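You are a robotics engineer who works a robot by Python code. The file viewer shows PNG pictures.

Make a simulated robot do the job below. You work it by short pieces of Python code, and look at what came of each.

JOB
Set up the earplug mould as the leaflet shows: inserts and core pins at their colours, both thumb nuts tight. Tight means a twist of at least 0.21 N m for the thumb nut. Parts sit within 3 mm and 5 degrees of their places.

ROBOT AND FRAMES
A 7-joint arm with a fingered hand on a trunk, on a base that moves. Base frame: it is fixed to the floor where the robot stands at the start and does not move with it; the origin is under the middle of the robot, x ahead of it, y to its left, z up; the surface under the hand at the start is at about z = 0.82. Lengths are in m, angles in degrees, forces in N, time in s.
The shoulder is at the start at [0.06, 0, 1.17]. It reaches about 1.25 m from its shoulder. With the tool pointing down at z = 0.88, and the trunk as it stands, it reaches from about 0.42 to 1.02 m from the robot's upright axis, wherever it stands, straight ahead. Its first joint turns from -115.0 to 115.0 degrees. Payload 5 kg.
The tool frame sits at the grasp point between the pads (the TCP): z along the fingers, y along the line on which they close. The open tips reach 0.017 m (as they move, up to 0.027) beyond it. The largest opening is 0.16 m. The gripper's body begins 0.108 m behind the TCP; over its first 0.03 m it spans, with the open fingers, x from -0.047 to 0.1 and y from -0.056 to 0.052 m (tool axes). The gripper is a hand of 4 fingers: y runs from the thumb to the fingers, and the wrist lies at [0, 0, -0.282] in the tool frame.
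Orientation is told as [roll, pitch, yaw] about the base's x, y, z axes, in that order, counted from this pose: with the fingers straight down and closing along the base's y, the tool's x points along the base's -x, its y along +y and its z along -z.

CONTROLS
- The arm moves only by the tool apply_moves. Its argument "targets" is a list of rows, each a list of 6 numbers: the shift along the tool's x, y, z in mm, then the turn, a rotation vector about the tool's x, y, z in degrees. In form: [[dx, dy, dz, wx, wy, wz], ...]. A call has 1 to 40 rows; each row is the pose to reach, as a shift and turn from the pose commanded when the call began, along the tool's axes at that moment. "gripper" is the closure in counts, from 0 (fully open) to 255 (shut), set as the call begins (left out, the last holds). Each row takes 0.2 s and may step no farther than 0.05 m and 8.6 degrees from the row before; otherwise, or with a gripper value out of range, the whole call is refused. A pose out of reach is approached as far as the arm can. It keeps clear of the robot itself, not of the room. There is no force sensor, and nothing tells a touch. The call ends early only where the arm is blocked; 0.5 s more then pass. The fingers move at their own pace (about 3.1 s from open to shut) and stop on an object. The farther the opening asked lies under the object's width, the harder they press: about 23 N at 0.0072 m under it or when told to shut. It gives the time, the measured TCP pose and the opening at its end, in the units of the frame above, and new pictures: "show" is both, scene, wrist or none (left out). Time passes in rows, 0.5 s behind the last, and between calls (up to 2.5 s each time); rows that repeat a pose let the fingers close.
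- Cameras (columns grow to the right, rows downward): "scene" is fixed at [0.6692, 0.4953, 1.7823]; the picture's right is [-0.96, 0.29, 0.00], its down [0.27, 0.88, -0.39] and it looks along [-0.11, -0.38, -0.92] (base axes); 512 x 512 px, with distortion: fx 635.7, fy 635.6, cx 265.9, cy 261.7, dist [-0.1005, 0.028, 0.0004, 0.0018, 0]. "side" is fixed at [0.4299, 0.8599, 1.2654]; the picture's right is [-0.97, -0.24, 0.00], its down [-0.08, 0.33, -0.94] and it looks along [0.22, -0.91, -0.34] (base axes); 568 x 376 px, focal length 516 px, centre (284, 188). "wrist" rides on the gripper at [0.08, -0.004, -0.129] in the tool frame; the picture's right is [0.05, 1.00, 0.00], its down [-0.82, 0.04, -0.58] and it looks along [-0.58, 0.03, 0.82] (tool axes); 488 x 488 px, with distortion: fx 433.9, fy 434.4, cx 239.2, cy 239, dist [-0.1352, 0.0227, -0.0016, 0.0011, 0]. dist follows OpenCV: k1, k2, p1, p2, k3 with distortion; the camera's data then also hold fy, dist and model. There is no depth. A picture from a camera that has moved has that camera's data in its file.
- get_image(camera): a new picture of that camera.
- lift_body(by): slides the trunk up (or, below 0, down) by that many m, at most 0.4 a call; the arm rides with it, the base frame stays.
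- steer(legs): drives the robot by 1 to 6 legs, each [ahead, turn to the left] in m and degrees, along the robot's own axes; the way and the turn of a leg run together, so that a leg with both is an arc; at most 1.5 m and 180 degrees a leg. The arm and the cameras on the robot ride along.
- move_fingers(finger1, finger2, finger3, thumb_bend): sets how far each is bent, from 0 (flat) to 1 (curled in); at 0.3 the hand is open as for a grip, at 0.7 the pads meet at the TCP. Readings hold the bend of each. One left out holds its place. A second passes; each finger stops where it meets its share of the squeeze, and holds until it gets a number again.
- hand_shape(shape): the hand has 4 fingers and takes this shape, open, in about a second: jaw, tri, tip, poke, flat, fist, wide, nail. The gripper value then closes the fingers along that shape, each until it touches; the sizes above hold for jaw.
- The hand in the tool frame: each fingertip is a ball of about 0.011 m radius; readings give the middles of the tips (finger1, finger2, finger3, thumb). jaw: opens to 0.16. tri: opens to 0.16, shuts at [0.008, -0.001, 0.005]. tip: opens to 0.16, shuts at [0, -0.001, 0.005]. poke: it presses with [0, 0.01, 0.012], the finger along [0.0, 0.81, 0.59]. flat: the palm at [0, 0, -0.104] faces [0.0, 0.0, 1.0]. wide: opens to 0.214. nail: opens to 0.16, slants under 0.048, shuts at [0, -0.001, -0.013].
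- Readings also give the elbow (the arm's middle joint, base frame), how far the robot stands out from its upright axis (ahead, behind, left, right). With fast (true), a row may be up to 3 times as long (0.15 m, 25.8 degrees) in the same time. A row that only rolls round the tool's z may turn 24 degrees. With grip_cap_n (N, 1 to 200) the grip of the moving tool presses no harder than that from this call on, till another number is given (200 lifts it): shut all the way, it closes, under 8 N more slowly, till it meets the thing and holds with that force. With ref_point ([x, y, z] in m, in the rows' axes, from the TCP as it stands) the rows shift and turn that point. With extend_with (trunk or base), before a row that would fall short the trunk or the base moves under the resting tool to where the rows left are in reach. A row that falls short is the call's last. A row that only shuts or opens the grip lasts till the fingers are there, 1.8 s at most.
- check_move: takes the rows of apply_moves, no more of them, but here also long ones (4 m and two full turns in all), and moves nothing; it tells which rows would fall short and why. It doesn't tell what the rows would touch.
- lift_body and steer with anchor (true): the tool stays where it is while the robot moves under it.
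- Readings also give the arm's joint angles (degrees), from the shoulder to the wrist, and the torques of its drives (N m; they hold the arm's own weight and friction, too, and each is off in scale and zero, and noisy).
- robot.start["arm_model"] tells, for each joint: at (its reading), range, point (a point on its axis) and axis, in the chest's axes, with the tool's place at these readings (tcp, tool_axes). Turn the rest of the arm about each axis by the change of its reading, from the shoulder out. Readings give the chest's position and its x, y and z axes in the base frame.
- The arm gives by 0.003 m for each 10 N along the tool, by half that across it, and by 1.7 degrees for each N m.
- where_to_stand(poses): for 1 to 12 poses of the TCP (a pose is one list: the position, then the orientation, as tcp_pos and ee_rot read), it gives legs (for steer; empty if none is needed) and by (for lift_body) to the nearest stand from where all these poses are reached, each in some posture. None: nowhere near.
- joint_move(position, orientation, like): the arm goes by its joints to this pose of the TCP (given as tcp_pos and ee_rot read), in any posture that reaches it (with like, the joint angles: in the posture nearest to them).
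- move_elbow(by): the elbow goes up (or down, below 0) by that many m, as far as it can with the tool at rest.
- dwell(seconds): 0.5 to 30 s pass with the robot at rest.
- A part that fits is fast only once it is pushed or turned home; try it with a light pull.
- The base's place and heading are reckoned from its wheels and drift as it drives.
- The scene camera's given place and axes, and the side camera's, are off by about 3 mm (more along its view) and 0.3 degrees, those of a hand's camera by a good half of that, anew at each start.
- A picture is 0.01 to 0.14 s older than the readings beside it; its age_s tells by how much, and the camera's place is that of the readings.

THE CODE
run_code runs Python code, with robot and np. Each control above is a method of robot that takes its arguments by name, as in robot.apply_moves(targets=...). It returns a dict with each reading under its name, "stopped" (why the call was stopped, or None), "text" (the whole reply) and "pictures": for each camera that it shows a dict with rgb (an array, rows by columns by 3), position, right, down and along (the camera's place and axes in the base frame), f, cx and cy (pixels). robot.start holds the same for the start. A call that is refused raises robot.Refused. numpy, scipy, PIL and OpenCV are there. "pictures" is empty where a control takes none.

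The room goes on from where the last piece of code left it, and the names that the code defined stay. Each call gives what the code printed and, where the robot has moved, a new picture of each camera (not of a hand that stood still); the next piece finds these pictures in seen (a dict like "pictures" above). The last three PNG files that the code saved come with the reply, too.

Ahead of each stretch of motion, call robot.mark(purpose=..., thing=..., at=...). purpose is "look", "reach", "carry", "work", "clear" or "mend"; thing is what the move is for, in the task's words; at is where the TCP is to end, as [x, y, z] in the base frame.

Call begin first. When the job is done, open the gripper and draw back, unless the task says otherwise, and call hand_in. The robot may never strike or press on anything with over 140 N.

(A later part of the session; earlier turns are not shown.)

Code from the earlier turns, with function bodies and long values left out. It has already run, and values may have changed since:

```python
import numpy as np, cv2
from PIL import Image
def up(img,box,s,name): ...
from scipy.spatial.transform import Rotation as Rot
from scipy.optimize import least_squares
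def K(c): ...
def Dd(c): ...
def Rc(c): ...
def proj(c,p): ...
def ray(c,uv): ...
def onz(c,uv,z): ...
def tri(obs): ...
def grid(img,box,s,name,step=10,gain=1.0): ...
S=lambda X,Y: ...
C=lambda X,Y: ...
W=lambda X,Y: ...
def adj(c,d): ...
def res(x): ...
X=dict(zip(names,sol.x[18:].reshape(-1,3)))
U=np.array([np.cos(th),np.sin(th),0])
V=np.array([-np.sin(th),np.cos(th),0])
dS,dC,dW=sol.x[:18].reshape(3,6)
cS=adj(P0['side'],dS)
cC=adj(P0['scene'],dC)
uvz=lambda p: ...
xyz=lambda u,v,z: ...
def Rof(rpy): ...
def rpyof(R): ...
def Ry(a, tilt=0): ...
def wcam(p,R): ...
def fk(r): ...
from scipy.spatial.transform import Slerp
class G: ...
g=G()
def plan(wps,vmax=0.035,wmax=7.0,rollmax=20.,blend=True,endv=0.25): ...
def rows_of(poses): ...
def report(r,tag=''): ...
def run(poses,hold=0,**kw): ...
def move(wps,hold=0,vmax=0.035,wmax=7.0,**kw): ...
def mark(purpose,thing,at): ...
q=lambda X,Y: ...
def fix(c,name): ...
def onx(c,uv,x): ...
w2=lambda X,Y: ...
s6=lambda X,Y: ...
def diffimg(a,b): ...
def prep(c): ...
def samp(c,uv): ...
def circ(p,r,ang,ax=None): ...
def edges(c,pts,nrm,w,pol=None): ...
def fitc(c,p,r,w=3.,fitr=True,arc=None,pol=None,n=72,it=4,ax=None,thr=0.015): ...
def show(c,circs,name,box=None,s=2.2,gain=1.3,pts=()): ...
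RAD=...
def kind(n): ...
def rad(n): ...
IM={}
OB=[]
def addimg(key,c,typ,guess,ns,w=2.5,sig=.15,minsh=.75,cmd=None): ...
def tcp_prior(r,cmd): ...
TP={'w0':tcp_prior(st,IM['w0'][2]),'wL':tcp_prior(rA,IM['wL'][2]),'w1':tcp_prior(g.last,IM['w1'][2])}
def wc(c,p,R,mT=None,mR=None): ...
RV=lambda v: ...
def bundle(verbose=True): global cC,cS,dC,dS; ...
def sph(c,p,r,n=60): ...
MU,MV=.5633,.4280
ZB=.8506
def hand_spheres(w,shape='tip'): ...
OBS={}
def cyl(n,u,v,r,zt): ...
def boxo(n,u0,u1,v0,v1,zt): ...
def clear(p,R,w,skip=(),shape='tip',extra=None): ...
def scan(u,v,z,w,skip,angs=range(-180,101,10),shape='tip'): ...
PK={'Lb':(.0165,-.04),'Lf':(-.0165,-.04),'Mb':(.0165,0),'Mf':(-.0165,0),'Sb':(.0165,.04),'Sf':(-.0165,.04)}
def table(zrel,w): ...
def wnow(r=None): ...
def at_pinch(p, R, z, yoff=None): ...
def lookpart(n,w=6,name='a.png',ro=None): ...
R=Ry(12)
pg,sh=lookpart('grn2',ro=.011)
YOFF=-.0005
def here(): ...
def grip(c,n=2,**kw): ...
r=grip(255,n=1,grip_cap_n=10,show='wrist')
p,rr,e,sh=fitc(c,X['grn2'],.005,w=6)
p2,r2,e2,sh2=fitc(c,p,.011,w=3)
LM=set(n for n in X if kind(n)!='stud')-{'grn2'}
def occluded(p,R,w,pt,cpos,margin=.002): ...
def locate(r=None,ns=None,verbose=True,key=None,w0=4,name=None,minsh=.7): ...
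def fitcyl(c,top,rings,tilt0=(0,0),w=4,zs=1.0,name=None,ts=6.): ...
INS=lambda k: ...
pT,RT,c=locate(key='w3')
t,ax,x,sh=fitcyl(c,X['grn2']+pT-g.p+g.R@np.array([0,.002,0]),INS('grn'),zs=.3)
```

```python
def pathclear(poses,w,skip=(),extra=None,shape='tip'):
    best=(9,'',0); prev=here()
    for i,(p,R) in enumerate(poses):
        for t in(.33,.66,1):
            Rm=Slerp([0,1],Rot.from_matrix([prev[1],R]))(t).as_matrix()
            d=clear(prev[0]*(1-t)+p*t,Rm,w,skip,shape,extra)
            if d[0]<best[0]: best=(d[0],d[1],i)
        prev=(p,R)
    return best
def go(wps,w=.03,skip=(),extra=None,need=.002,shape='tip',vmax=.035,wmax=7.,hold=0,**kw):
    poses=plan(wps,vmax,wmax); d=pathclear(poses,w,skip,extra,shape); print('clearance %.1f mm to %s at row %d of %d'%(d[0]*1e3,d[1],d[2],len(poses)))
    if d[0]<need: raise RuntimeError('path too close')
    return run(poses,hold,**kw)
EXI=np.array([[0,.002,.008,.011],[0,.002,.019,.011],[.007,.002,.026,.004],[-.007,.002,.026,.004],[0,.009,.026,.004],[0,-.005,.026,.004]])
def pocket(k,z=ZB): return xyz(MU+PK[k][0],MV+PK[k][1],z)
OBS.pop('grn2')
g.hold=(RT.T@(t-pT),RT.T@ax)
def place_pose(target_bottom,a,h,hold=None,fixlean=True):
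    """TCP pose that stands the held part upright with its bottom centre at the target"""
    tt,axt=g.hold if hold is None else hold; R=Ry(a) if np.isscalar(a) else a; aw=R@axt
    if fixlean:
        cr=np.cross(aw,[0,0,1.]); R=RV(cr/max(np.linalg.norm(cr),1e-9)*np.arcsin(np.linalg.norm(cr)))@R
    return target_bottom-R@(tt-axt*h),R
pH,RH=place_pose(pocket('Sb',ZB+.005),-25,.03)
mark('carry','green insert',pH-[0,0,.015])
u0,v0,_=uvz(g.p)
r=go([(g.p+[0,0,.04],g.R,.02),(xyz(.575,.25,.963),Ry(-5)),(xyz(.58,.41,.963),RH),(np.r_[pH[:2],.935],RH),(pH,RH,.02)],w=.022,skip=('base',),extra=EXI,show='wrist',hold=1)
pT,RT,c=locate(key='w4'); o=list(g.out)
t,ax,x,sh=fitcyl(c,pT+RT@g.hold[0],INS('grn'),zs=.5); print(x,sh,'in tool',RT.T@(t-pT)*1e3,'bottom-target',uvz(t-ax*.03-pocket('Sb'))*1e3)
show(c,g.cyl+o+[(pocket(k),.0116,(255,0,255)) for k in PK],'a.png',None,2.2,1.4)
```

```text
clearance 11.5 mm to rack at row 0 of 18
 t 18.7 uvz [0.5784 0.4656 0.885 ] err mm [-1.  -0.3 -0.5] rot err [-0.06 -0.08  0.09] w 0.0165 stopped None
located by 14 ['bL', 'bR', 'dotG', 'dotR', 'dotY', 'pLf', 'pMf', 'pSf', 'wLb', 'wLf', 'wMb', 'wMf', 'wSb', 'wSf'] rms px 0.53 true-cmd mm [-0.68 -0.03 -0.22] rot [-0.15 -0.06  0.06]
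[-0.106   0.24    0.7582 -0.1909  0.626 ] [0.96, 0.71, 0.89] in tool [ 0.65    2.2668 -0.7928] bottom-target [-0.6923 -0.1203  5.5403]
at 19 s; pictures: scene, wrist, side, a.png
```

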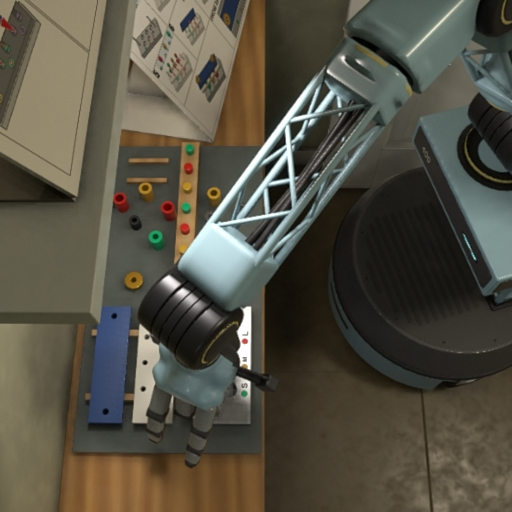

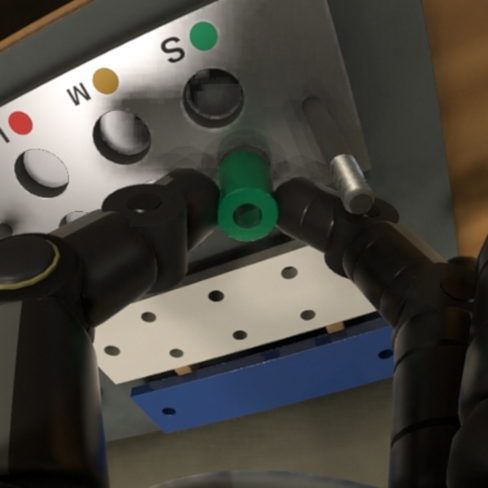

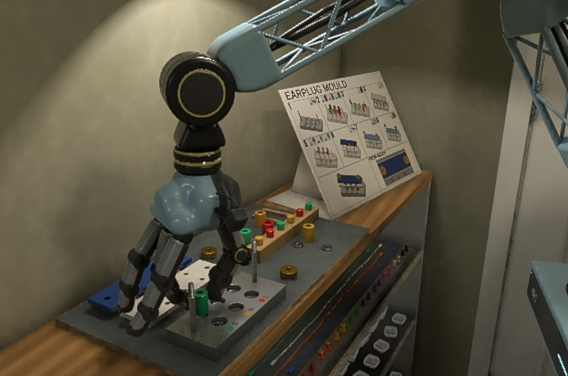

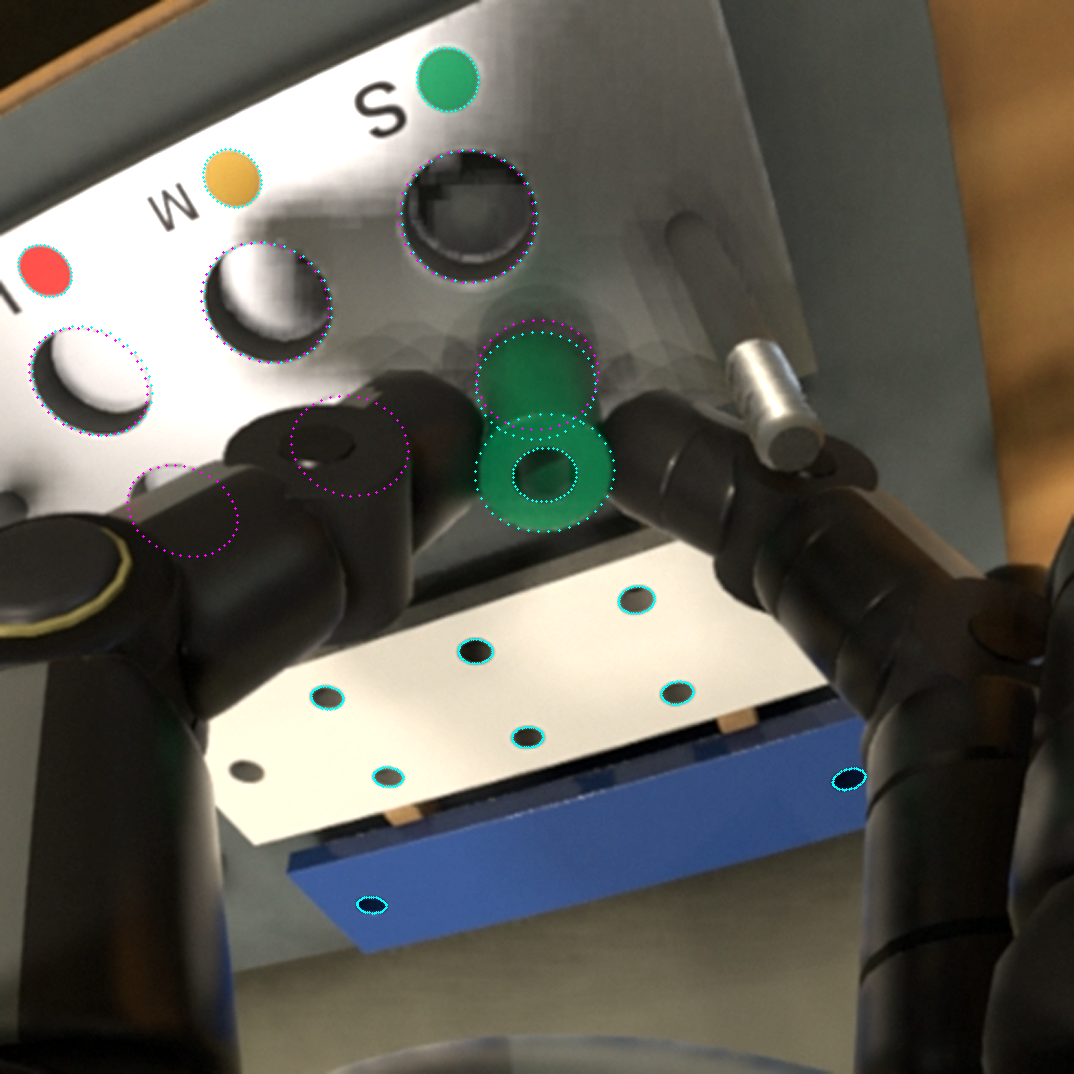

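```python
nm=bundle()
for n in nm:
    if kind(n) in('p','dot','w','b','stud'): print(n,uvz(X[n]))
c=g.cs['w4']
for n in('pSf','pMf','pLf'):
    p,rr,e,sh=fitc(c,X[n],.0116,w=2); print(n,uvz(p),rr,e,sh)
p,rr,e,sh=fitc(c,X['studLtop'],.003,w=4); print('stud top',uvz(p),rr,e,sh)
p2,rr2,e,sh=fitc(c,X['studLbase'],.004,w=4,arc=[(130,290)]); print('stud base',uvz(p2),rr2,e,sh)
show(c,[(p,rr),(p2,rr2)],'a.png',(170,50,400,250),4.8,2.)
```

```text
rms 0.32648084852542697
side [ 0.6707 -0.0474  0.0517  2.4239  0.121  -3.024 ] 
scene [-0.7582 -0.543   1.9786 -1.3723  7.308   1.3755] 
mount [ 1.3189 -0.105  -0.209   2.6937 -0.0407 -2.3315] sd [0.6748 0.7073 1.3147 1.2184 1.3855 1.6734]
w0 [-0.0138  0.0279  0.0639  0.6188 -0.0578  0.7411]
wL [-0.2206  0.2059 -0.442   0.2648  1.0875  0.3245]
w1 [ 0.5441 -0.2524  0.1195  0.5069  0.2569 -0.6502]
w3 [-0.2003  0.0244  0.001   0.1808 -0.0565 -0.7696]
w4 [-0.0641  0.0084  0.1347 -1.3498 -0.3873  0.372 ]
w0 37 rms px 0.142; c0 32 rms px 0.176; cA 3 rms px 0.12; s0 18 rms px 0.174; wL 6 rms px 0.073; w1 6 rms px 0.076; w3 9 rms px 0.048; w4 14 rms px 0.06; 
bL [0.7286 0.5023 0.8488]
bR [0.7286 0.3542 0.8488]
dotG [0.5246 0.4746 0.851 ]
dotR [0.5246 0.3945 0.8511]
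dotY [0.5246 0.4345 0.8511]
pLb [0.5798 0.3879 0.851 ]
pLf [0.5469 0.3887 0.851 ]
pMb [0.5796 0.4282 0.851 ]
pMf [0.547  0.4285 0.851 ]
pSb [0.5798 0.4682 0.851 ]
pSf [0.5469 0.4685 0.851 ]
studLbase [0.564  0.5027 0.851 ]
studLtop [0.564  0.5027 0.9219]
studRbase [0.5633 0.3544 0.851 ]
studRtop [0.5633 0.3544 0.9219]
wL [0.6586 0.5019 0.8489]
wLb [0.6751 0.3877 0.8489]
wLf [0.6421 0.3878 0.8489]
wMb [0.6752 0.4278 0.8489]
wMf [0.6422 0.4278 0.8489]
wR [0.6587 0.3538 0.8489]
wSb [0.6751 0.4679 0.8489]
wSf [0.6421 0.4679 0.8489]
pSf [0.5469 0.4686 0.851 ] 0.011611647282451402 0.0868494641522268 0.9583333333333334
pMf [0.547  0.4286 0.851 ] 0.011626529828953779 0.09945051158686467 0.9027777777777778
pLf [0.5469 0.3889 0.851 ] 0.01175843746647659 0.11475521285192852 0.9861111111111112
stud top [0.5648 0.5028 0.9219] 0.003004190748720602 0.09544063649205758 0.8888888888888888
stud base [0.5637 0.5027 0.851 ] 0.004051722082052248 0.11661560630720405 1.0
at 19 s; pictures: a.png
```

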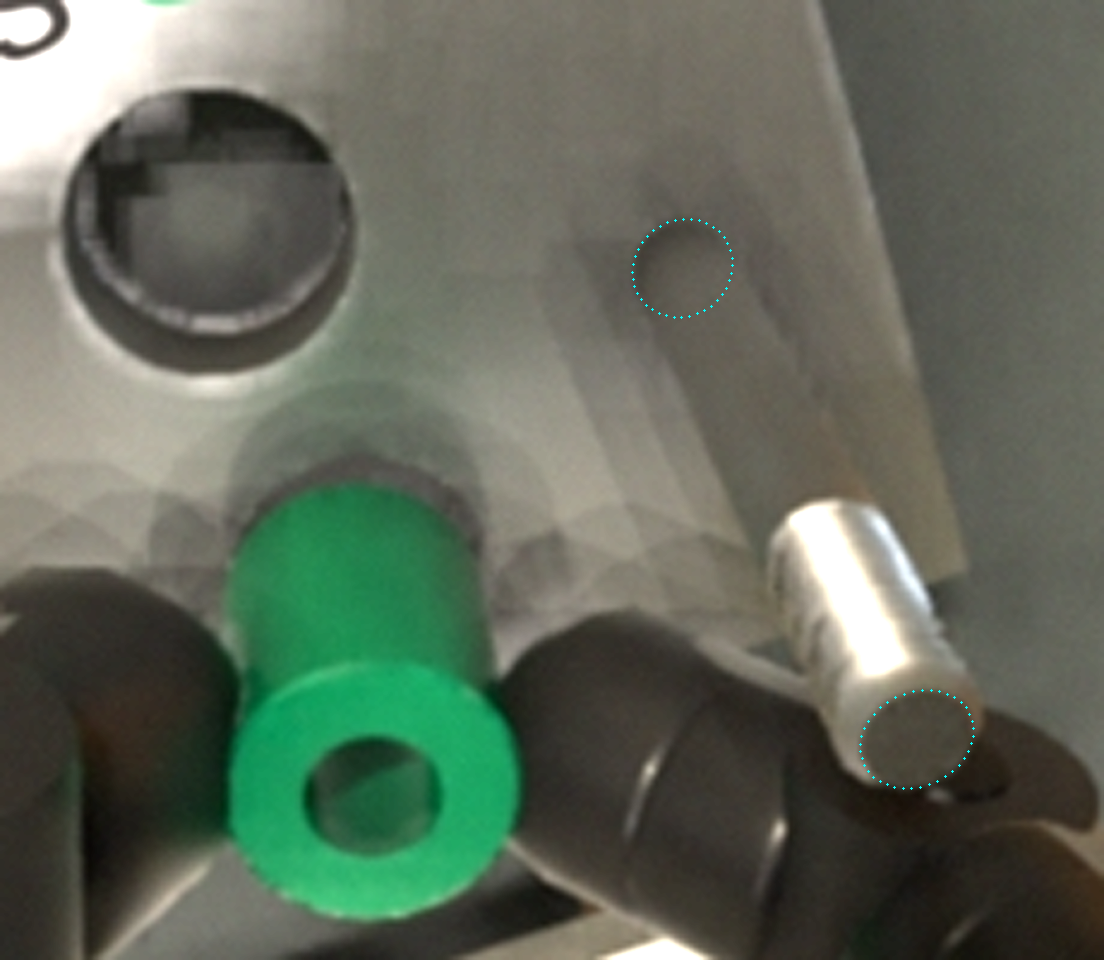

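```python
OB[:]=[o for o in OB if not(o[0]=='w0' and kind(o[1])=='p')]
nm=bundle(False)
fr=np.array([uvz(X[n]) for n in('pLf','pMf','pSf')]); print(fr,[uvz(X[n]) for n in ('dotR','dotY','dotG')])
MU=fr[:,0].mean()+.0165; MV=fr[:,1].mean(); ZB=fr[:,2].mean(); print(MU,MV,ZB)
for k in PK: X['p'+k]=pocket(k,ZB)
def pocket(k,dz=0): return xyz(MU+PK[k][0],MV+PK[k][1],ZB+dz)
pT,RT,c=locate()
t,ax,x,sh=fitcyl(c,pT+RT@g.hold[0],INS('grn'),zs=.5); print(x,sh,'in tool',RT.T@(t-pT)*1e3,'bottom-target',uvz(t-ax*.03-pocket('Sb'))*1e3)
d=t-ax*.03-pocket('Sb'); d[2]=0
p1=g.p-d; dzb=(t-ax*.03)[2]-ZB
r=run([(p1-[0,0,dzb-.003],g.R),(p1-[0,0,dzb-.001],g.R),(p1-[0,0,dzb+.002],g.R),(p1-[0,0,dzb+.005],g.R),(p1-[0,0,dzb+.008],g.R)],show='wrist')
g.hold=(RT.T@(t-pT),RT.T@ax)
pT,RT,c=locate()
t,ax,x,sh=fitcyl(c,pT+RT@g.hold[0],INS('grn')[:2],zs=1); print(x,sh,'in tool',RT.T@(t-pT)*1e3,'top-pocket',uvz(t-pocket('Sb'))*1e3)
show(c,g.cyl+[(pocket('Sb'),.0116,(255,0,255))],'a.png',(150,70,350,260),4.8,2.)
```

```text
[[0.5468 0.389  0.8512]
 [0.5469 0.4286 0.8512]
 [0.5468 0.4686 0.8512]] [array([0.5245, 0.3945, 0.8512]), array([0.5245, 0.4346, 0.8512]), array([0.5245, 0.4746, 0.8512])]
0.5633488230587053 0.4287407546077114 0.8511832784990903
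located by 14 ['bL', 'bR', 'dotG', 'dotR', 'dotY', 'pLf', 'pMf', 'pSf', 'wLb', 'wLf', 'wMb', 'wMf', 'wSb', 'wSf'] rms px 0.12 true-cmd mm [-0.57 -0.15 -0.08] rot [-0.1  -0.03  0.06]
[-0.3245  0.5041  1.1765 -0.2061  0.6282] [0.96, 0.71, 0.89] in tool [ 0.9552  2.4279 -1.2096] bottom-target [-0.8394 -0.711   5.5168]
 t 20.1 uvz [0.5795 0.4673 0.8709] err mm [-0.7  0.7 -1.1] rot err [-0.06 -0.08  0.09] w 0.0165 stopped None
located by 12 ['bR', 'dotG', 'dotY', 'pLf', 'pMf', 'pSf', 'wLb', 'wLf', 'wMb', 'wMf', 'wSb', 'wSf'] rms px 0.16 true-cmd mm [-0.63 -0.24 -0.31] rot [-0.08  0.01  0.06]
[ 0.0813 -0.0767  0.1128  1.0382  0.8642] [0.94, 0.71] in tool [ 0.8479  2.3962 -1.3223] top-pocket [-0.085   0.1541 21.8782]
at 20 s; pictures: scene, wrist, side, a.png
```

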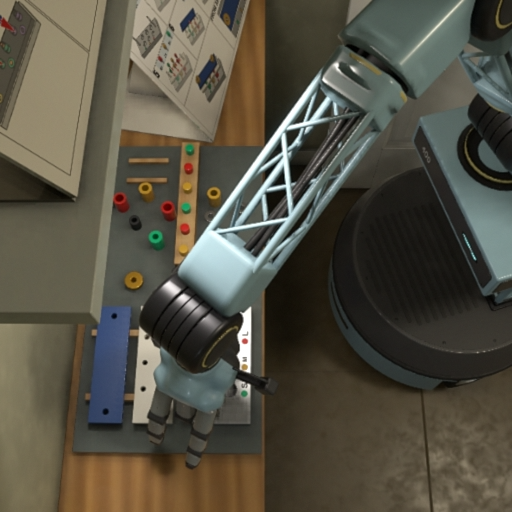

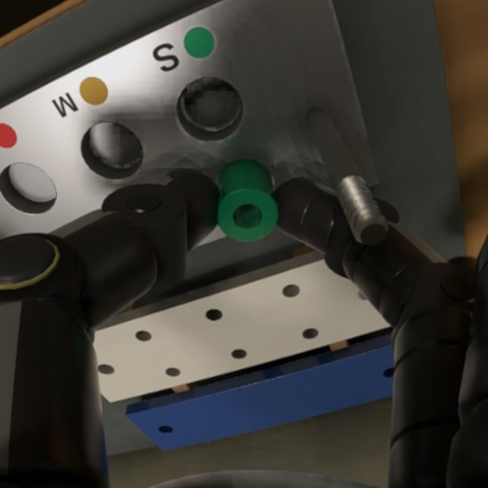

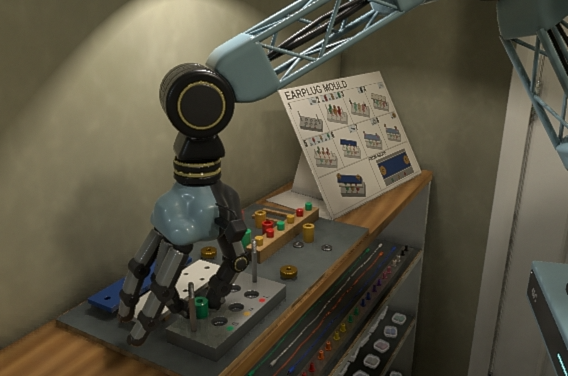

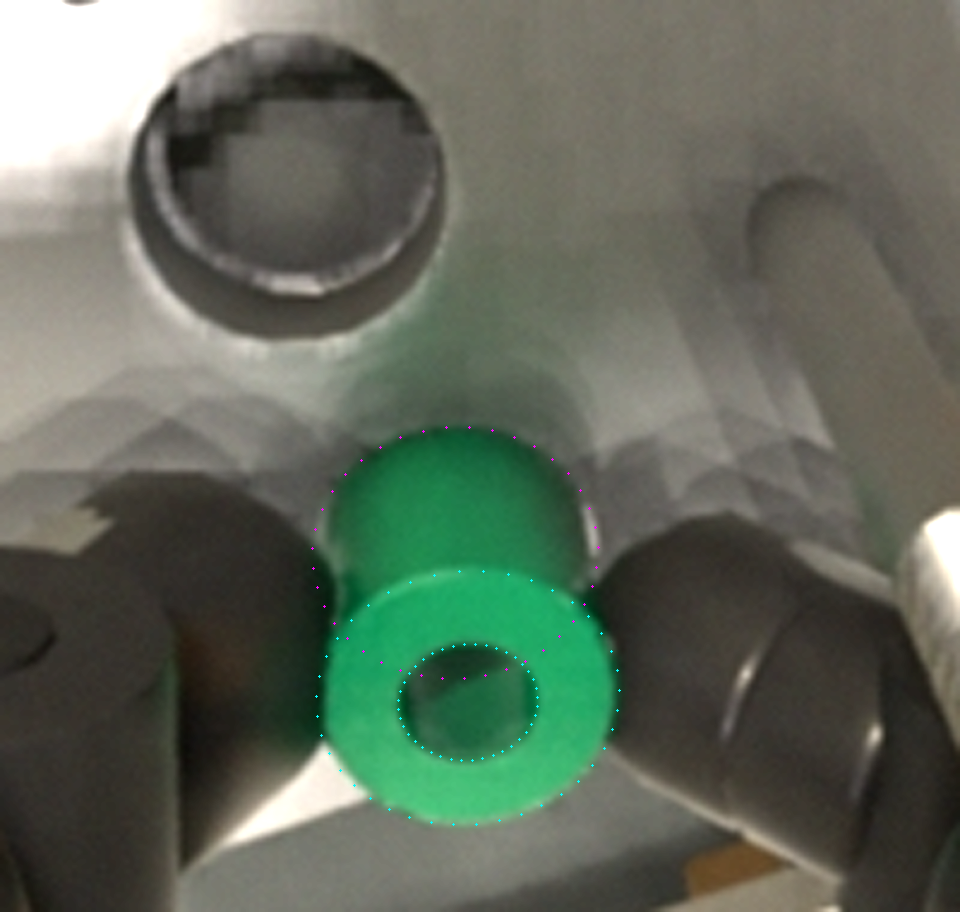

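```python
def obs_studs():
    cyl('studR',MU,MV-.074,.004,.924); cyl('studL',MU,MV+.074,.004,.924)
obs_studs()
def placed(n,k):
    LM.discard('p'+k); cyl('in'+k,MU+PK[k][0],MV+PK[k][1],.011,ZB+.02)
def release(c,thing,rise=.0,n=2):
    mark('clear',thing,g.p+[0,0,rise]); return run([here()]*n,gripper=c)
YOFF=.0012
mark('clear','green insert',g.p+[0,0,.06])
r=run([(g.p-[0,0,.001],g.R)],gripper=207); placed('grn2','Sb'); print(r['fingertips'])
R=Ry(12); pg=X['grn1']; pP=at_pinch(pg,R,.889)
mark('reach','green insert',at_pinch(pg,R,.8606))
r=go([(g.p+[0,0,.03],g.R,.02),(xyz(.595,.44,.935),Ry(-20)),(xyz(.655,.28,.925),Ry(8)),(pP,R,.02)],w=.031,skip=('base','inSb'),gripper=204,show='wrist'); print(r['fingertips'])
pg,sh=lookpart('grn1',ro=.011)
```

```text
t 20.8 uvz [0.5796 0.4674 0.8706] err mm [-0.5  0.7 -0.4] rot err [ 0.02 -0.14  0.09] w 0.0191 stopped None
[[0.0302, 0.1018, 0.0022], [-0.0006, 0.0219, 0.0061], [-0.0304, 0.095, 0.0043], [-0.0005, -0.0203, 0.0047]]
clearance 15.5 mm to grn1 at row 12 of 13
 t 24.1 uvz [0.6712 0.2215 0.8877] err mm [-0.2 -0.8 -1.3] rot err [0.02 0.3  0.08] w 0.0318 stopped None
[[0.0295, 0.1246, -0.0147], [-0.0002, 0.0266, 0.0066], [-0.0296, 0.1238, -0.0161], [0.0002, -0.0295, 0.0045]]
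grn1 seen - map mm [0.19 0.16 0.  ] r 5.07 res 0.04 share 1.0
   outer [-0.12  0.15  0.  ] 10.93 0.83
at 24 s; pictures: scene, wrist, side, a.png
```

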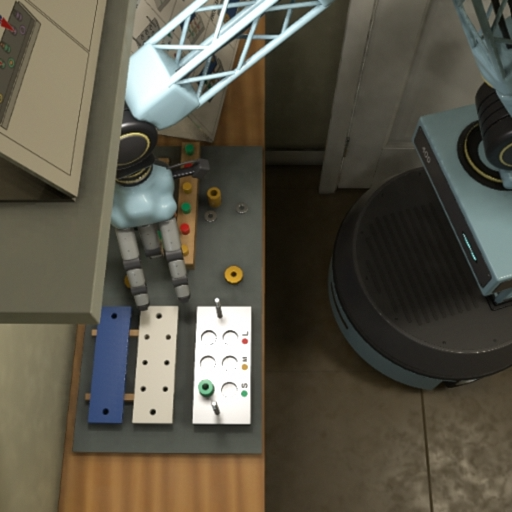

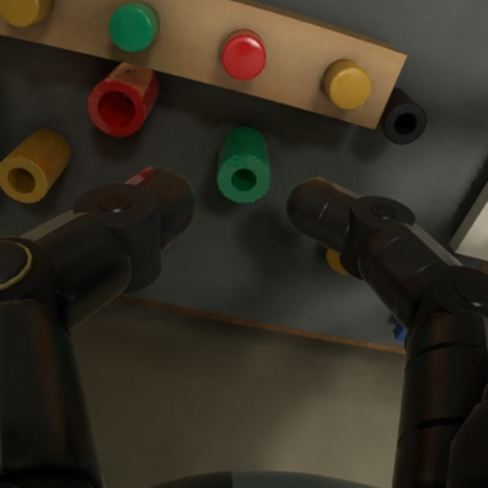

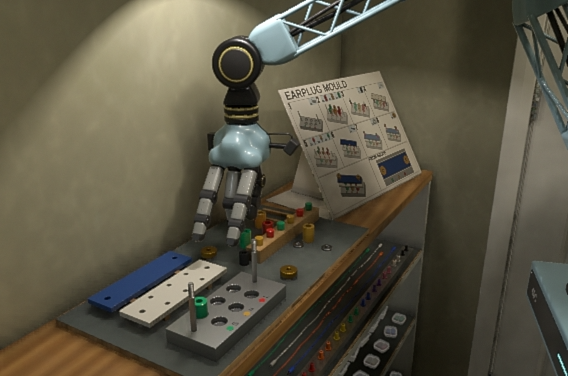

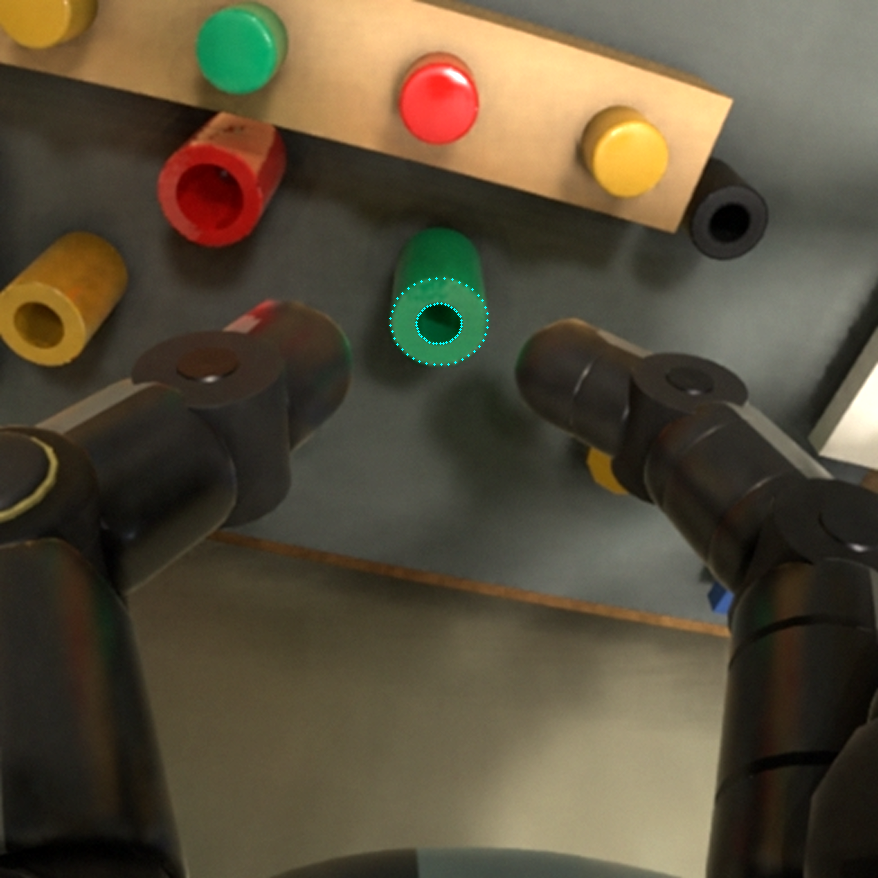

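```python
for p,R_,r_ in g.log[4:]: print(r_['time_s'],r_['grip_width'],r_['bend'],r_['fingertips'][0],r_['fingertips'][2])
def fixed():
    return adj(robot.get_image(camera='side')['pictures']['side'],dS),adj(robot.get_image(camera='scene')['pictures']['scene'],dC)
fS,fC=fixed()
def both(p,r,w=1.5,cams=None):
    ob=[]
    for c in (cams or (fS,fC)):
        q,rr,e,sh=fitc(c,p,r,w=w); ob.append((c,proj(c,q)))
    return tri(ob)
p,e=both(pocket('Sb',.02),.005); print(uvz(p-pocket('Sb'))*1e3,e)
c=wnow()
print('wall foot',[uvz(onz(c,(a/1.8,b/1.8),.8285)) for a,b in((230,543),(450,585),(720,635))],'mat edge',uvz(onz(c,(450/1.8,576/1.8),.831)))
for z in (.852,.854,.856): print('rack',z,uvz(onz(c,(733/1.8,99/1.8),z)),uvz(onz(c,(677/1.8,232/1.8),z)))
print(uvz(tri([(cS,S(900,306)),(cC,C(402,431)),(c,(733/1.8-.5,99/1.8-.5))])[0]),uvz(tri([(cS,S(830,288)),(cC,C(343,431)),(c,(677/1.8-.5,232/1.8-.5))])[0]))
show(fS,[(pocket('Sb',.02),.011)],'a.png',(150,230,300,360),7,1.3)
```

```text
12.4 0.031 [0.04, 0.62, 0.04, 0.63] [0.0309, 0.1207, -0.0106] [-0.0299, 0.1211, -0.0108]
13.4 0.0308 [0.02, 0.62, 0.04, 0.63] [0.0303, 0.1235, -0.0126] [-0.0299, 0.1211, -0.0108]
14.5 0.0176 [0.04, 0.65, 0.07, 0.66] [0.0298, 0.1215, -0.0121] [-0.0303, 0.1169, -0.0083]
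18.7 0.0165 [0.19, 0.65, 0.27, 0.67] [0.0302, 0.1018, 0.0022] [-0.0304, 0.095, 0.0043]
20.1 0.0165 [0.19, 0.65, 0.27, 0.67] [0.0302, 0.1018, 0.0022] [-0.0304, 0.095, 0.0043]
20.8 0.0191 [0.2, 0.64, 0.27, 0.66] [0.0302, 0.1018, 0.0022] [-0.0304, 0.095, 0.0043]
24.1 0.0318 [0.01, 0.62, 0.02, 0.62] [0.0295, 0.1246, -0.0147] [-0.0296, 0.1238, -0.0161]
[ 0.4559  0.3516 21.6126] [array([-0.,  0.]), array([ 0., -0.])]
wall foot [array([0.785 , 0.1822, 0.8285]), array([0.7845, 0.2589, 0.8285]), array([0.7856, 0.3653, 0.8285])] mat edge [0.7777 0.257  0.831 ]
rack 0.852 [0.609 0.27  0.852] [0.6394 0.2706 0.852 ]
rack 0.854 [0.6089 0.2691 0.854 ] [0.6388 0.2697 0.854 ]
rack 0.856 [0.6087 0.2683 0.856 ] [0.6382 0.2689 0.856 ]
[0.6082 0.2684 0.8549] [0.6385 0.2686 0.8547]
at 24 s; pictures: a.png
```

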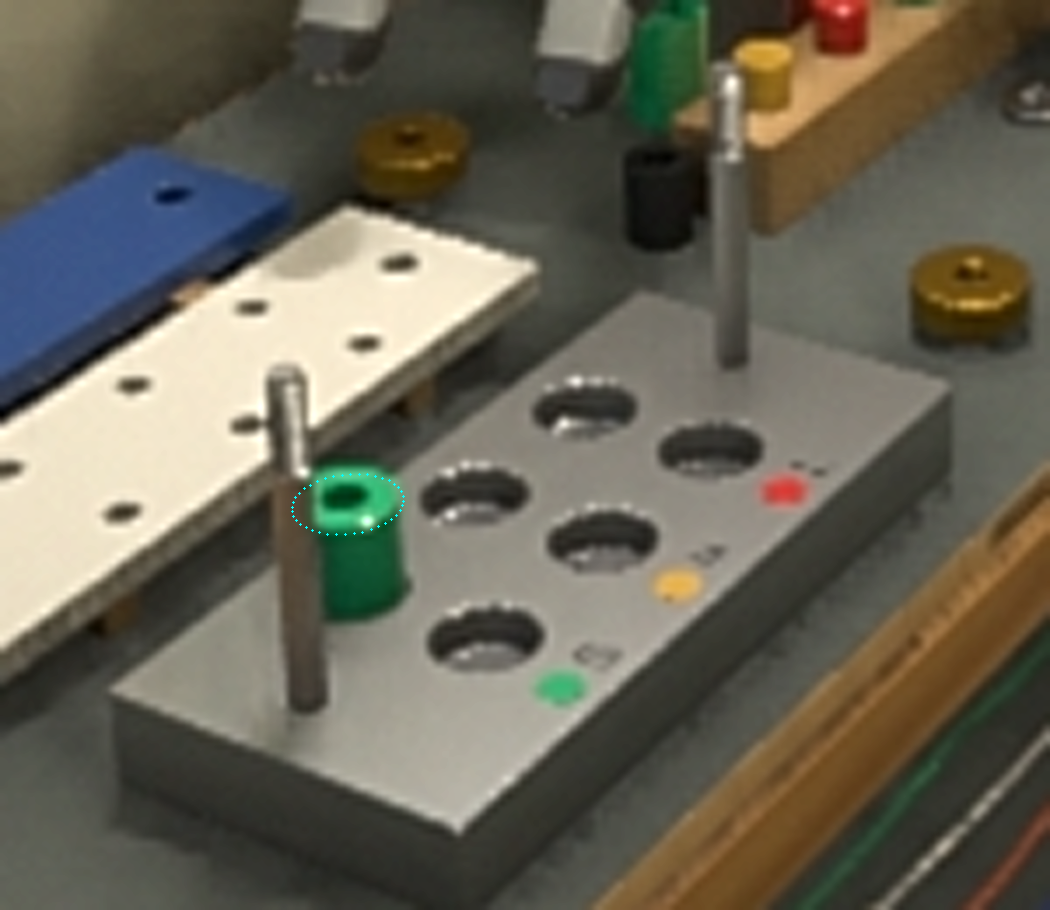

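```python
c4=g.cs['w4']
ims=[]
for k in('Sf','Mf','Lf'):
    q=proj(c4,pocket(k)); ims.append(show(c4,[(pocket(k,-.006),.0116,(255,0,0)),(pocket(k,-.008),.0116,(0,255,0)),(pocket(k,-.010),.0116,(0,0,255))],None,(max(0,q[0]-36),q[1]-36,max(0,q[0]-36)+72,q[1]+36),7,1.5 if k!='Lf' else 1.)[:500,:500])
Image.fromarray(np.hstack(ims)).save('a.png')
pT,RT,c=locate(key='w5'); nm=bundle(False); c=g.cs['w5']
for n in('grn1','red2','yel1','sp1','sp2','pin1','washB','nutF','dotG','wL'): print(n,uvz(X[n]))
def height(c,n,r,hs,ha=60):
    dn=uvz(c['position']-X[n]); an=np.degrees(np.arctan2(dn[1],dn[0])); ang=np.radians(an+np.arange(-ha,ha+1,4.)); o=[]
    for h in hs:
        q=proj(c,circ(X[n]-[0,0,h],r,ang)); t=proj(c,circ(X[n]-[0,0,h],r,ang+.01))-q; nr=np.stack([t[:,1],-t[:,0]],1); nr/=np.linalg.norm(nr,axis=1)[:,None]
        o.append(np.linalg.norm(samp(c,q+.6*nr)-samp(c,q-.6*nr),axis=1).mean())
    return hs[int(np.argmax(o))],max(o)
print('grn1',height(c,'grn1',.011,np.arange(.026,.036,.0001)),'yel1',height(c,'yel1',.011,np.arange(.026,.036,.0001)))
print('sp2 outer',fitc(c,X['sp2'],.0085,w=3)[1:])
print('sp1',height(g.cs['w3'],'sp1',.0085,np.arange(.016,.026,.0001)),height(g.cs['w0'],'sp1',.0085,np.arange(.016,.026,.0001)),'yel1',height(g.cs['w1'],'yel1',.011,np.arange(.026,.036,.0001)))
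print('pin',height(g.cs['w3'],'pin5',.0075,np.arange(.010,.018,.0001)),height(g.cs['w1'],'pin6',.0075,np.arange(.010,.018,.0001)))
```

```text
located by 7 ['grn1', 'pin1', 'pin2', 'pin3', 'red2', 'sp2', 'yel1'] rms px 0.25 true-cmd mm [-0.03 -0.06 -0.28] rot [0.01 0.12 0.07]
grn1 [0.6711 0.2233 0.8611]
red2 [0.6549 0.1695 0.861 ]
yel1 [0.6949 0.1332 0.8611]
sp1 [0.7104 0.1881 0.8511]
sp2 [0.634  0.2811 0.8511]
pin1 [0.6236 0.2483 0.8687]
washB [0.586  0.1713 0.8328]
nutF [0.5442 0.281  0.8427]
dotG [0.5246 0.4745 0.8512]
wL [0.6586 0.5018 0.8488]
grn1 (np.float64(0.03099999999999997), np.float64(0.038876407799097415)) yel1 (np.float64(0.03079999999999997), np.float64(0.04282954622621341))
sp2 outer (np.float64(0.008805936049626427), 0.22601037024544313, 0.7916666666666666)
sp1 (np.float64(0.022099999999999963), np.float64(0.1636962441379772)) (np.float64(0.022099999999999963), np.float64(0.14383478195245097)) yel1 (np.float64(0.031099999999999968), np.float64(0.05808904615082038))
pin (np.float64(0.013499999999999979), np.float64(0.13412126185682674)) (np.float64(0.01319999999999998), np.float64(0.1594768009243055))
at 24 s; pictures: a.png
```

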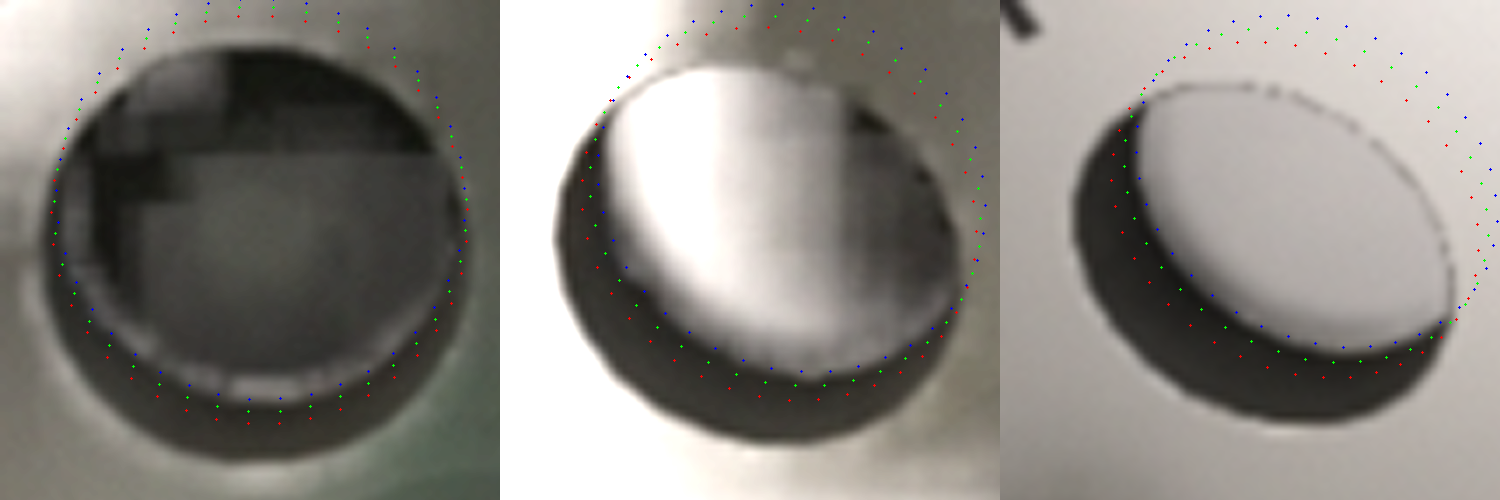

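```python
ZM=.829; HI=.032; ZI=.8611
INS=lambda k:[(RAD[k]+.00005,0,'all',0),(.011,0,'far',60),(.011,.031,'near',75)]
boxo('wall',.785,1.5,-1,1.5,3.); boxo('rack',.6085,.6387,.037,.2686,.855); cyl('inSb',MU+.0165,MV+.04,.011,ZB+.022)
_hs=hand_spheres
g.droop=False
def hand_spheres(w,shape='tip'):
    H=_hs(w,shape)
    if g.droop:
        E=[]
        for x in(-.03,.03):
            ch=np.array([[x,.046,-.108],[x,.072,-.056],[x,.087,-.021],[x,.094,.005]])
            for a,b in zip(ch[:-1],ch[1:]):
                for t in np.linspace(0,1,4): E.append(np.r_[a*(1-t)+b*t,.0125])
        H=np.vstack([E,H])
    return H
def placed(n,k):
    LM.discard('p'+k); cyl('in'+k,MU+PK[k][0],MV+PK[k][1],.011,ZB+.022)
EXI=np.array([[0,.002,.008,.011],[0,.002,.021,.011],[.007,.002,.028,.004],[-.007,.002,.028,.004],[0,.009,.028,.004],[0,-.005,.028,.004]])
g.droop=True
print('Sf',scan(MU-.0165,MV+.04,.8731,.027,('base',),angs=range(0,46,5)))
def grasp_insert(n,pg,R,z=ZI):
    OBS.pop(n); LM.discard(n); g.droop=False
    go([(at_pinch(pg,R,z),R)],w=.032,vmax=.015,need=.001)
    r=grip(236,n=1,grip_cap_n=10,show='wrist'); print(r['fingertips'],r['bend']); g.droop=True
    assert .014<r['grip_width']<.024
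    c=wnow(); t,ax,x,sh=fitcyl(c,np.r_[pg[:2],ZI],INS(kind(n)),zs=.3,w=6); g.hold=(g.R.T@(t-g.p),g.R.T@ax); print('held',x,sh,g.hold[0]*1e3)
    assert sh[0]>.7
def measure_hold(kd,target,h,rings=None,name='a.png',key=None,zs=.4,box=None):
    pT,RT,c=locate(key=key); o=list(g.out); aw=RT@g.hold[1]
    t,ax,x,sh=fitcyl(c,pT+RT@g.hold[0],INS(kd) if rings is None else rings,zs=zs,w=5,tilt0=np.degrees([aw@U,aw@V]))
    g.hold=(RT.T@(t-pT),RT.T@ax); g.true=(pT,RT); d=t-ax*h-target
    print('fit',x,sh,'in tool',g.hold[0]*1e3,'bottom-target',uvz(d)*1e3)
    show(c,g.cyl+o,name,box,2. if box is None else 4.5,1.5); return d,ax,sh
grasp_insert('grn1',pg,R)
pH,RH=place_pose(pocket('Sf',.004),18,HI)
mark('carry','green insert',pH-[0,0,.014])
r=go([(g.p+[0,0,.045],g.R,.02),(xyz(.63,.28,.945),Ry(14)),(xyz(.59,.35,.965),RH),(xyz(.55,.455,.962),RH),(np.r_[pH[:2],.935],RH),(pH,RH,.02)],w=.022,skip=('base',),extra=EXI,show='wrist',hold=1); print(r['fingertips'])
d,ax,sh=measure_hold('grn',pocket('Sf'),HI,key='w6')
```

```text
Sf 0:-0(studL) 5:3(studL) 10:6 15:9 20:11 25:9 30:7 35:4 40:2(inSb) 45:-0(inSb)
clearance 6.9 mm to red2 at row 2 of 3
 t 25.1 uvz [0.672  0.2223 0.8615] err mm [ 0.4 -0.   0.4] rot err [-0.17  0.42 -0.02] w 0.0318 stopped None
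 t 26.4 uvz [0.672  0.2226 0.8617] err mm [0.5 0.2 0.6] rot err [-0.18  0.22 -0.02] w 0.0191 stopped None
[[0.0298, 0.1138, -0.0063], [0.0007, 0.0191, 0.0071], [-0.03, 0.115, -0.0072], [-0.0006, -0.0204, 0.0027]] [0.11, 0.66, 0.1, 0.65]
held [-0.0558  0.0673  0.0068 -0.2062  1.5148] [0.92, 0.94, 0.92] [ 0.0406  1.2774 -0.0068]
clearance 7.2 mm to studR at row 4 of 15
 t 30.0 uvz [0.5456 0.4678 0.8864] err mm [-1.7  0.3 -0.7] rot err [ 0.18 -0.08 -0.12] w 0.0187 stopped None
[[0.0303, 0.0947, 0.0039], [0.0007, 0.0191, 0.0071], [-0.0298, 0.0946, 0.0053], [-0.0006, -0.0204, 0.0027]]
located by 10 ['bL', 'dotG', 'dotR', 'dotY', 'pLb', 'pLf', 'pMf', 'wL', 'wSb', 'wSf'] rms px 0.22 true-cmd mm [-0.8   0.36 -0.91] rot [ 0.1   0.01 -0.05]
fit [-1.5746 -0.709   2.7368  1.8727  2.9045] [0.86, 0.81, 0.89] in tool [ 1.7521  1.166  -2.751 ] bottom-target [-3.4169 -1.9719  5.886 ]
at 30 s; pictures: scene, wrist, side, a.png
```

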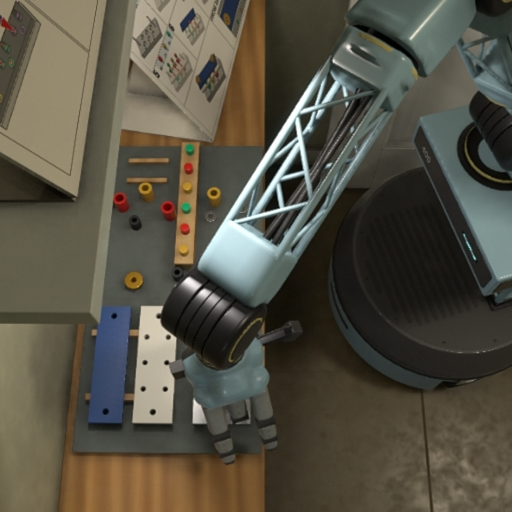

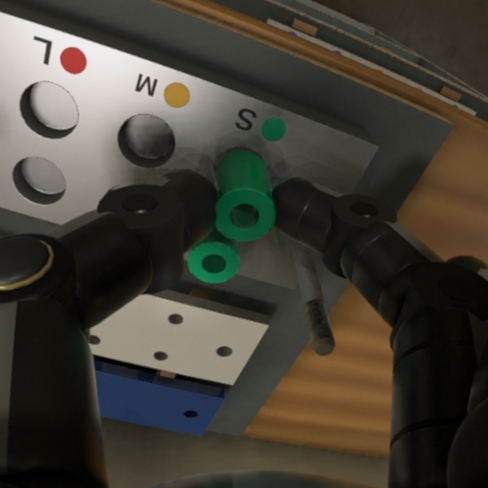

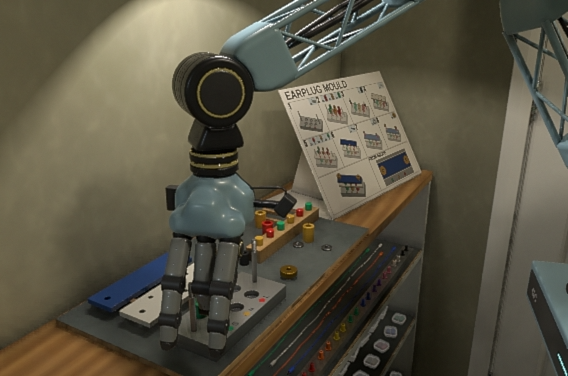

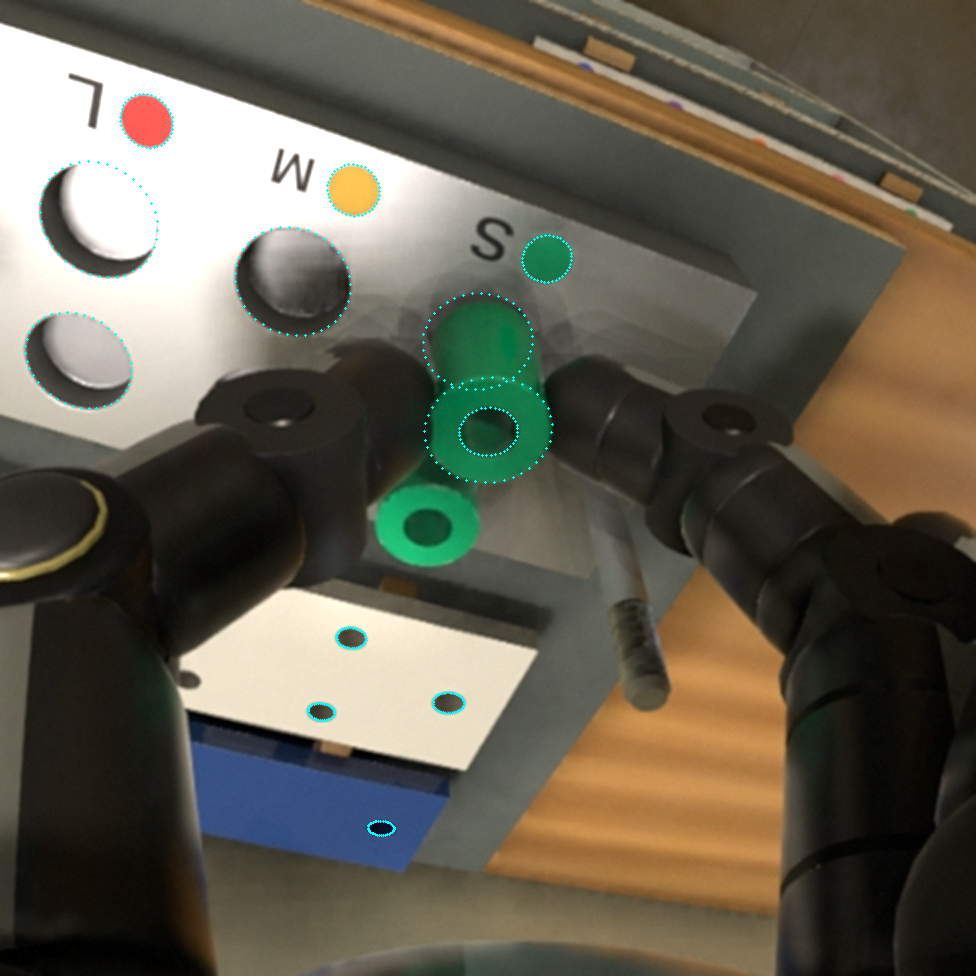

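```python
CH={'grn':np.array([-1,1,0.]),'red':np.array([1,-.5,-.5]),'yel':np.array([.6,.4,-1.])}
def fitcyl(c,top,rings,tilt0=(0,0),w=4,zs=1.0,name=None,ts=6.,ch=None):
    x=np.r_[0,0,0,tilt0].astype(float); x0=x.copy(); dn=uvz(c['position']-top); an=np.degrees(np.arctan2(dn[1],dn[0]))
    def model(x):
        ax=np.array([0,0,1.])+np.radians(x[3])*U+np.radians(x[4])*V; ax/=np.linalg.norm(ax); return top+xyz(*(x[:3]*1e-3)),ax
    A=[np.radians(np.arange(0,360,5.) if k=='all' else an+(0 if k=='near' else 180)+np.arange(-ha,ha+1,4.)) for r,d,k,ha in rings]
    isout=np.concatenate([np.full(len(a),rg[2]!='all') for rg,a in zip(rings,A)])
    def pts(x,da=0):
        t,ax=model(x); return proj(c,np.vstack([circ(t-ax*d,r,a+da,ax) for (r,d,k,ha),a in zip(rings,A)]))
    for k in range(5):
        q=pts(x); tt=pts(x,.01)-q; nr=np.stack([tt[:,1],-tt[:,0]],1); nr/=np.linalg.norm(nr,axis=1)[:,None]
        t,ax=model(x); cen=np.vstack([np.tile(proj(c,t-ax*rg[1]),(len(a),1)) for rg,a in zip(rings,A)]); nr*=np.sign(((q-cen)*nr).sum(1))[:,None]
        o,s=edges(c,q,nr,max(1.25,w*.65**k))
        if ch is not None:
            o2,s2=edges(c,q,nr,max(1.5,w*.7**k),pol=-ch); o=np.where(isout,o2,o); s=np.where(isout,s2,s)
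        e=q+o[:,None]*nr; wt=np.sqrt(np.minimum(s/np.median(s),1))*(s>.012)
        f=lambda x:np.r_[((pts(x)-e)*nr).sum(1)*wt,(x[3:]-x0[3:])/ts,np.full(25,x[2]/zs/5*1.5)]
        so=least_squares(f,x,loss='cauchy',f_scale=max(.3,w*.3*.5**k)); x=so.x
    t,ax=model(x); rs=np.abs(so.fun[:len(q)]); i=0; sh=[]
    for a in A: sh.append(round(float(((rs[i:i+len(a)]<.5)&(wt[i:i+len(a)]>0)).mean()),2)); i+=len(a)
    g.cyl=[(t-ax*d,r,(0,255,255),ax) for r,d,k,ha in rings]
    return t,ax,x,sh
def measure_hold(kd,target,h,rings=None,name='a.png',key=None,zs=.1,box=(150,90,350,280),w=5):
    pT,RT,c=locate(key=key); o=list(g.out); aw=RT@g.hold[1]
    t,ax,x,sh=fitcyl(c,pT+RT@g.hold[0],INS(kd) if rings is None else rings,zs=zs,w=w,tilt0=np.degrees([aw@U,aw@V]),ch=CH.get(kd))
    g.hold=(RT.T@(t-pT),RT.T@ax); g.true=(pT,RT); g.cam=c; d=t-ax*h-target
    print('fit',x,sh,'in tool',g.hold[0]*1e3,'bottom-target',uvz(d)*1e3)
    show(c,g.cyl+o,name,box,2. if box is None else 4.5,1.5); return d,ax,sh
g.hold=(np.array([0,.00128,0]),g.R.T@np.array([0,0,1.]))
d,ax,sh=measure_hold('grn',pocket('Sf'),HI)
```

```text
located by 10 ['bL', 'dotG', 'dotR', 'dotY', 'pLb', 'pLf', 'pMf', 'wL', 'wSb', 'wSf'] rms px 0.22 true-cmd mm [-0.8   0.36 -0.91] rot [ 0.1   0.01 -0.05]
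fit [-0.0315  0.0391 -0.0015 -0.2347 -0.1507] [0.88, 0.26, 1.0] in tool [0.0179 1.3268 0.0028] bottom-target [-0.6609  0.4947  3.0834]
at 30 s; pictures: a.png
```

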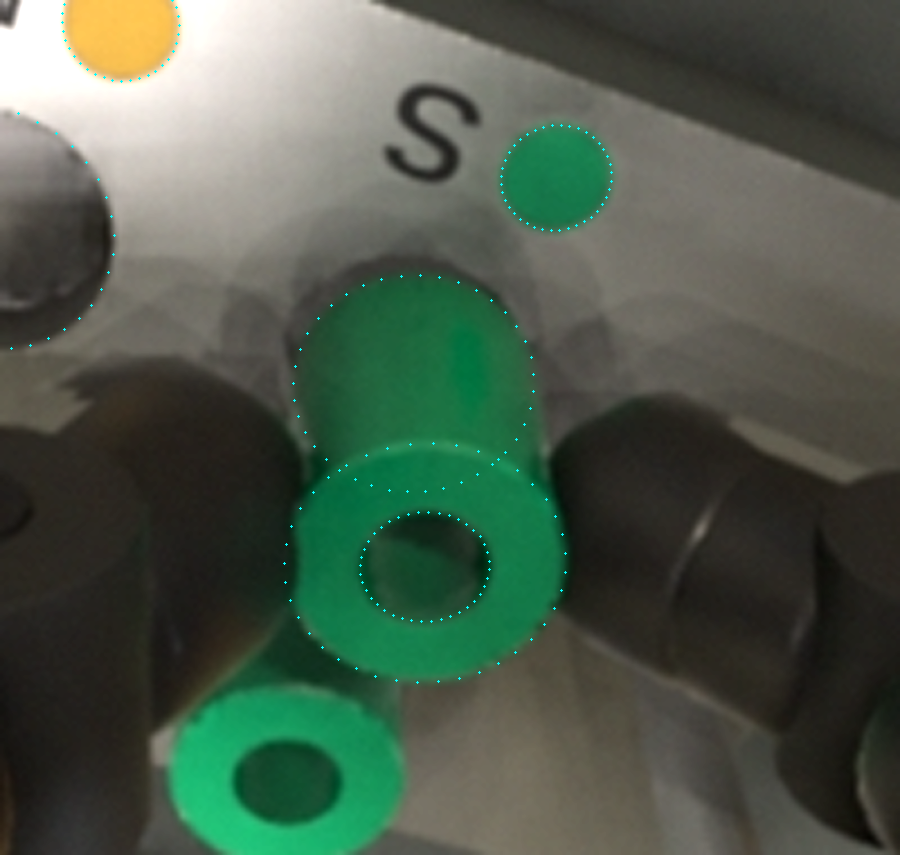

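```python
def lower(d,depth,step=.003,**kw):
    dz=d[2]; p1=g.p-np.r_[d[:2],0]; zs=[dz-(dz-.0015)*.5,.0012]+list(np.linspace(.0012,-depth,int(np.ceil((depth+.0012)/step))+1)[1:])
    return run([(p1-[0,0,dz-z],g.R) for z in zs],**kw)
def check_in(kd,k,depth):
    pT,RT,c=locate(); aw=RT@g.hold[1]
    t,ax,x,sh=fitcyl(c,pT+RT@g.hold[0],INS(kd)[:1],zs=.1,tilt0=np.degrees([aw@U,aw@V]),ts=1); e=uvz(t-pocket(k,HI-depth))*1e3
    print('slip in the grip',x[:3],sh,'top off',e); show(c,g.cyl+[(pocket(k),.0116,(255,0,255))],'a.png',(150,90,350,280),4.5,1.6)
    return e,x
r=lower(d,.009,show='wrist')
e,x=check_in('grn','Sf',.009)
cyl('inSf',MU-.0165,MV+.04,.011,ZB+.022)
print('Lb',scan(MU+.0165,MV-.04,.8741,.028,('base',),angs=list(range(-100,-60,10))+list(range(30,80,5))))
g.droop=False
u,v,z=uvz(X['red2']); print('red2',scan(u,v,ZI,.031,('red2',),angs=range(-6,16,2)))
```

```text
t 31.4 uvz [0.5479 0.4678 0.8762] err mm [-0.1  0.7  1.1] rot err [ 0.18 -0.08 -0.12] w 0.0187 stopped None
located by 10 ['bL', 'dotG', 'dotR', 'dotY', 'pLb', 'pLf', 'pMf', 'wL', 'wSb', 'wSf'] rms px 0.25 true-cmd mm [0.18 0.55 0.18] rot [ 0.11 -0.02 -0.06]
slip in the grip [0.0607 0.0021 0.0021] [0.96] top off [0.9082 0.1129 1.0934]
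Lb -100:8 -90:8 -80:8 -70:5 30:-4(studL) 35:-9(inSf) 40:-11(inSf) 45:-9(inSf) 50:-4(inSf) 55:2(inSf) 60:9 65:17 70:17 75:17
red2 -6:-0(rack) -4:1(rack) -2:2(rack) 0:3(rack) 2:4(rack) 4:3(rack) 6:3(rack) 8:2(rack) 10:1(rack) 12:-0(rack) 14:-1(rack)
at 31 s; pictures: scene, wrist, side, a.png
```

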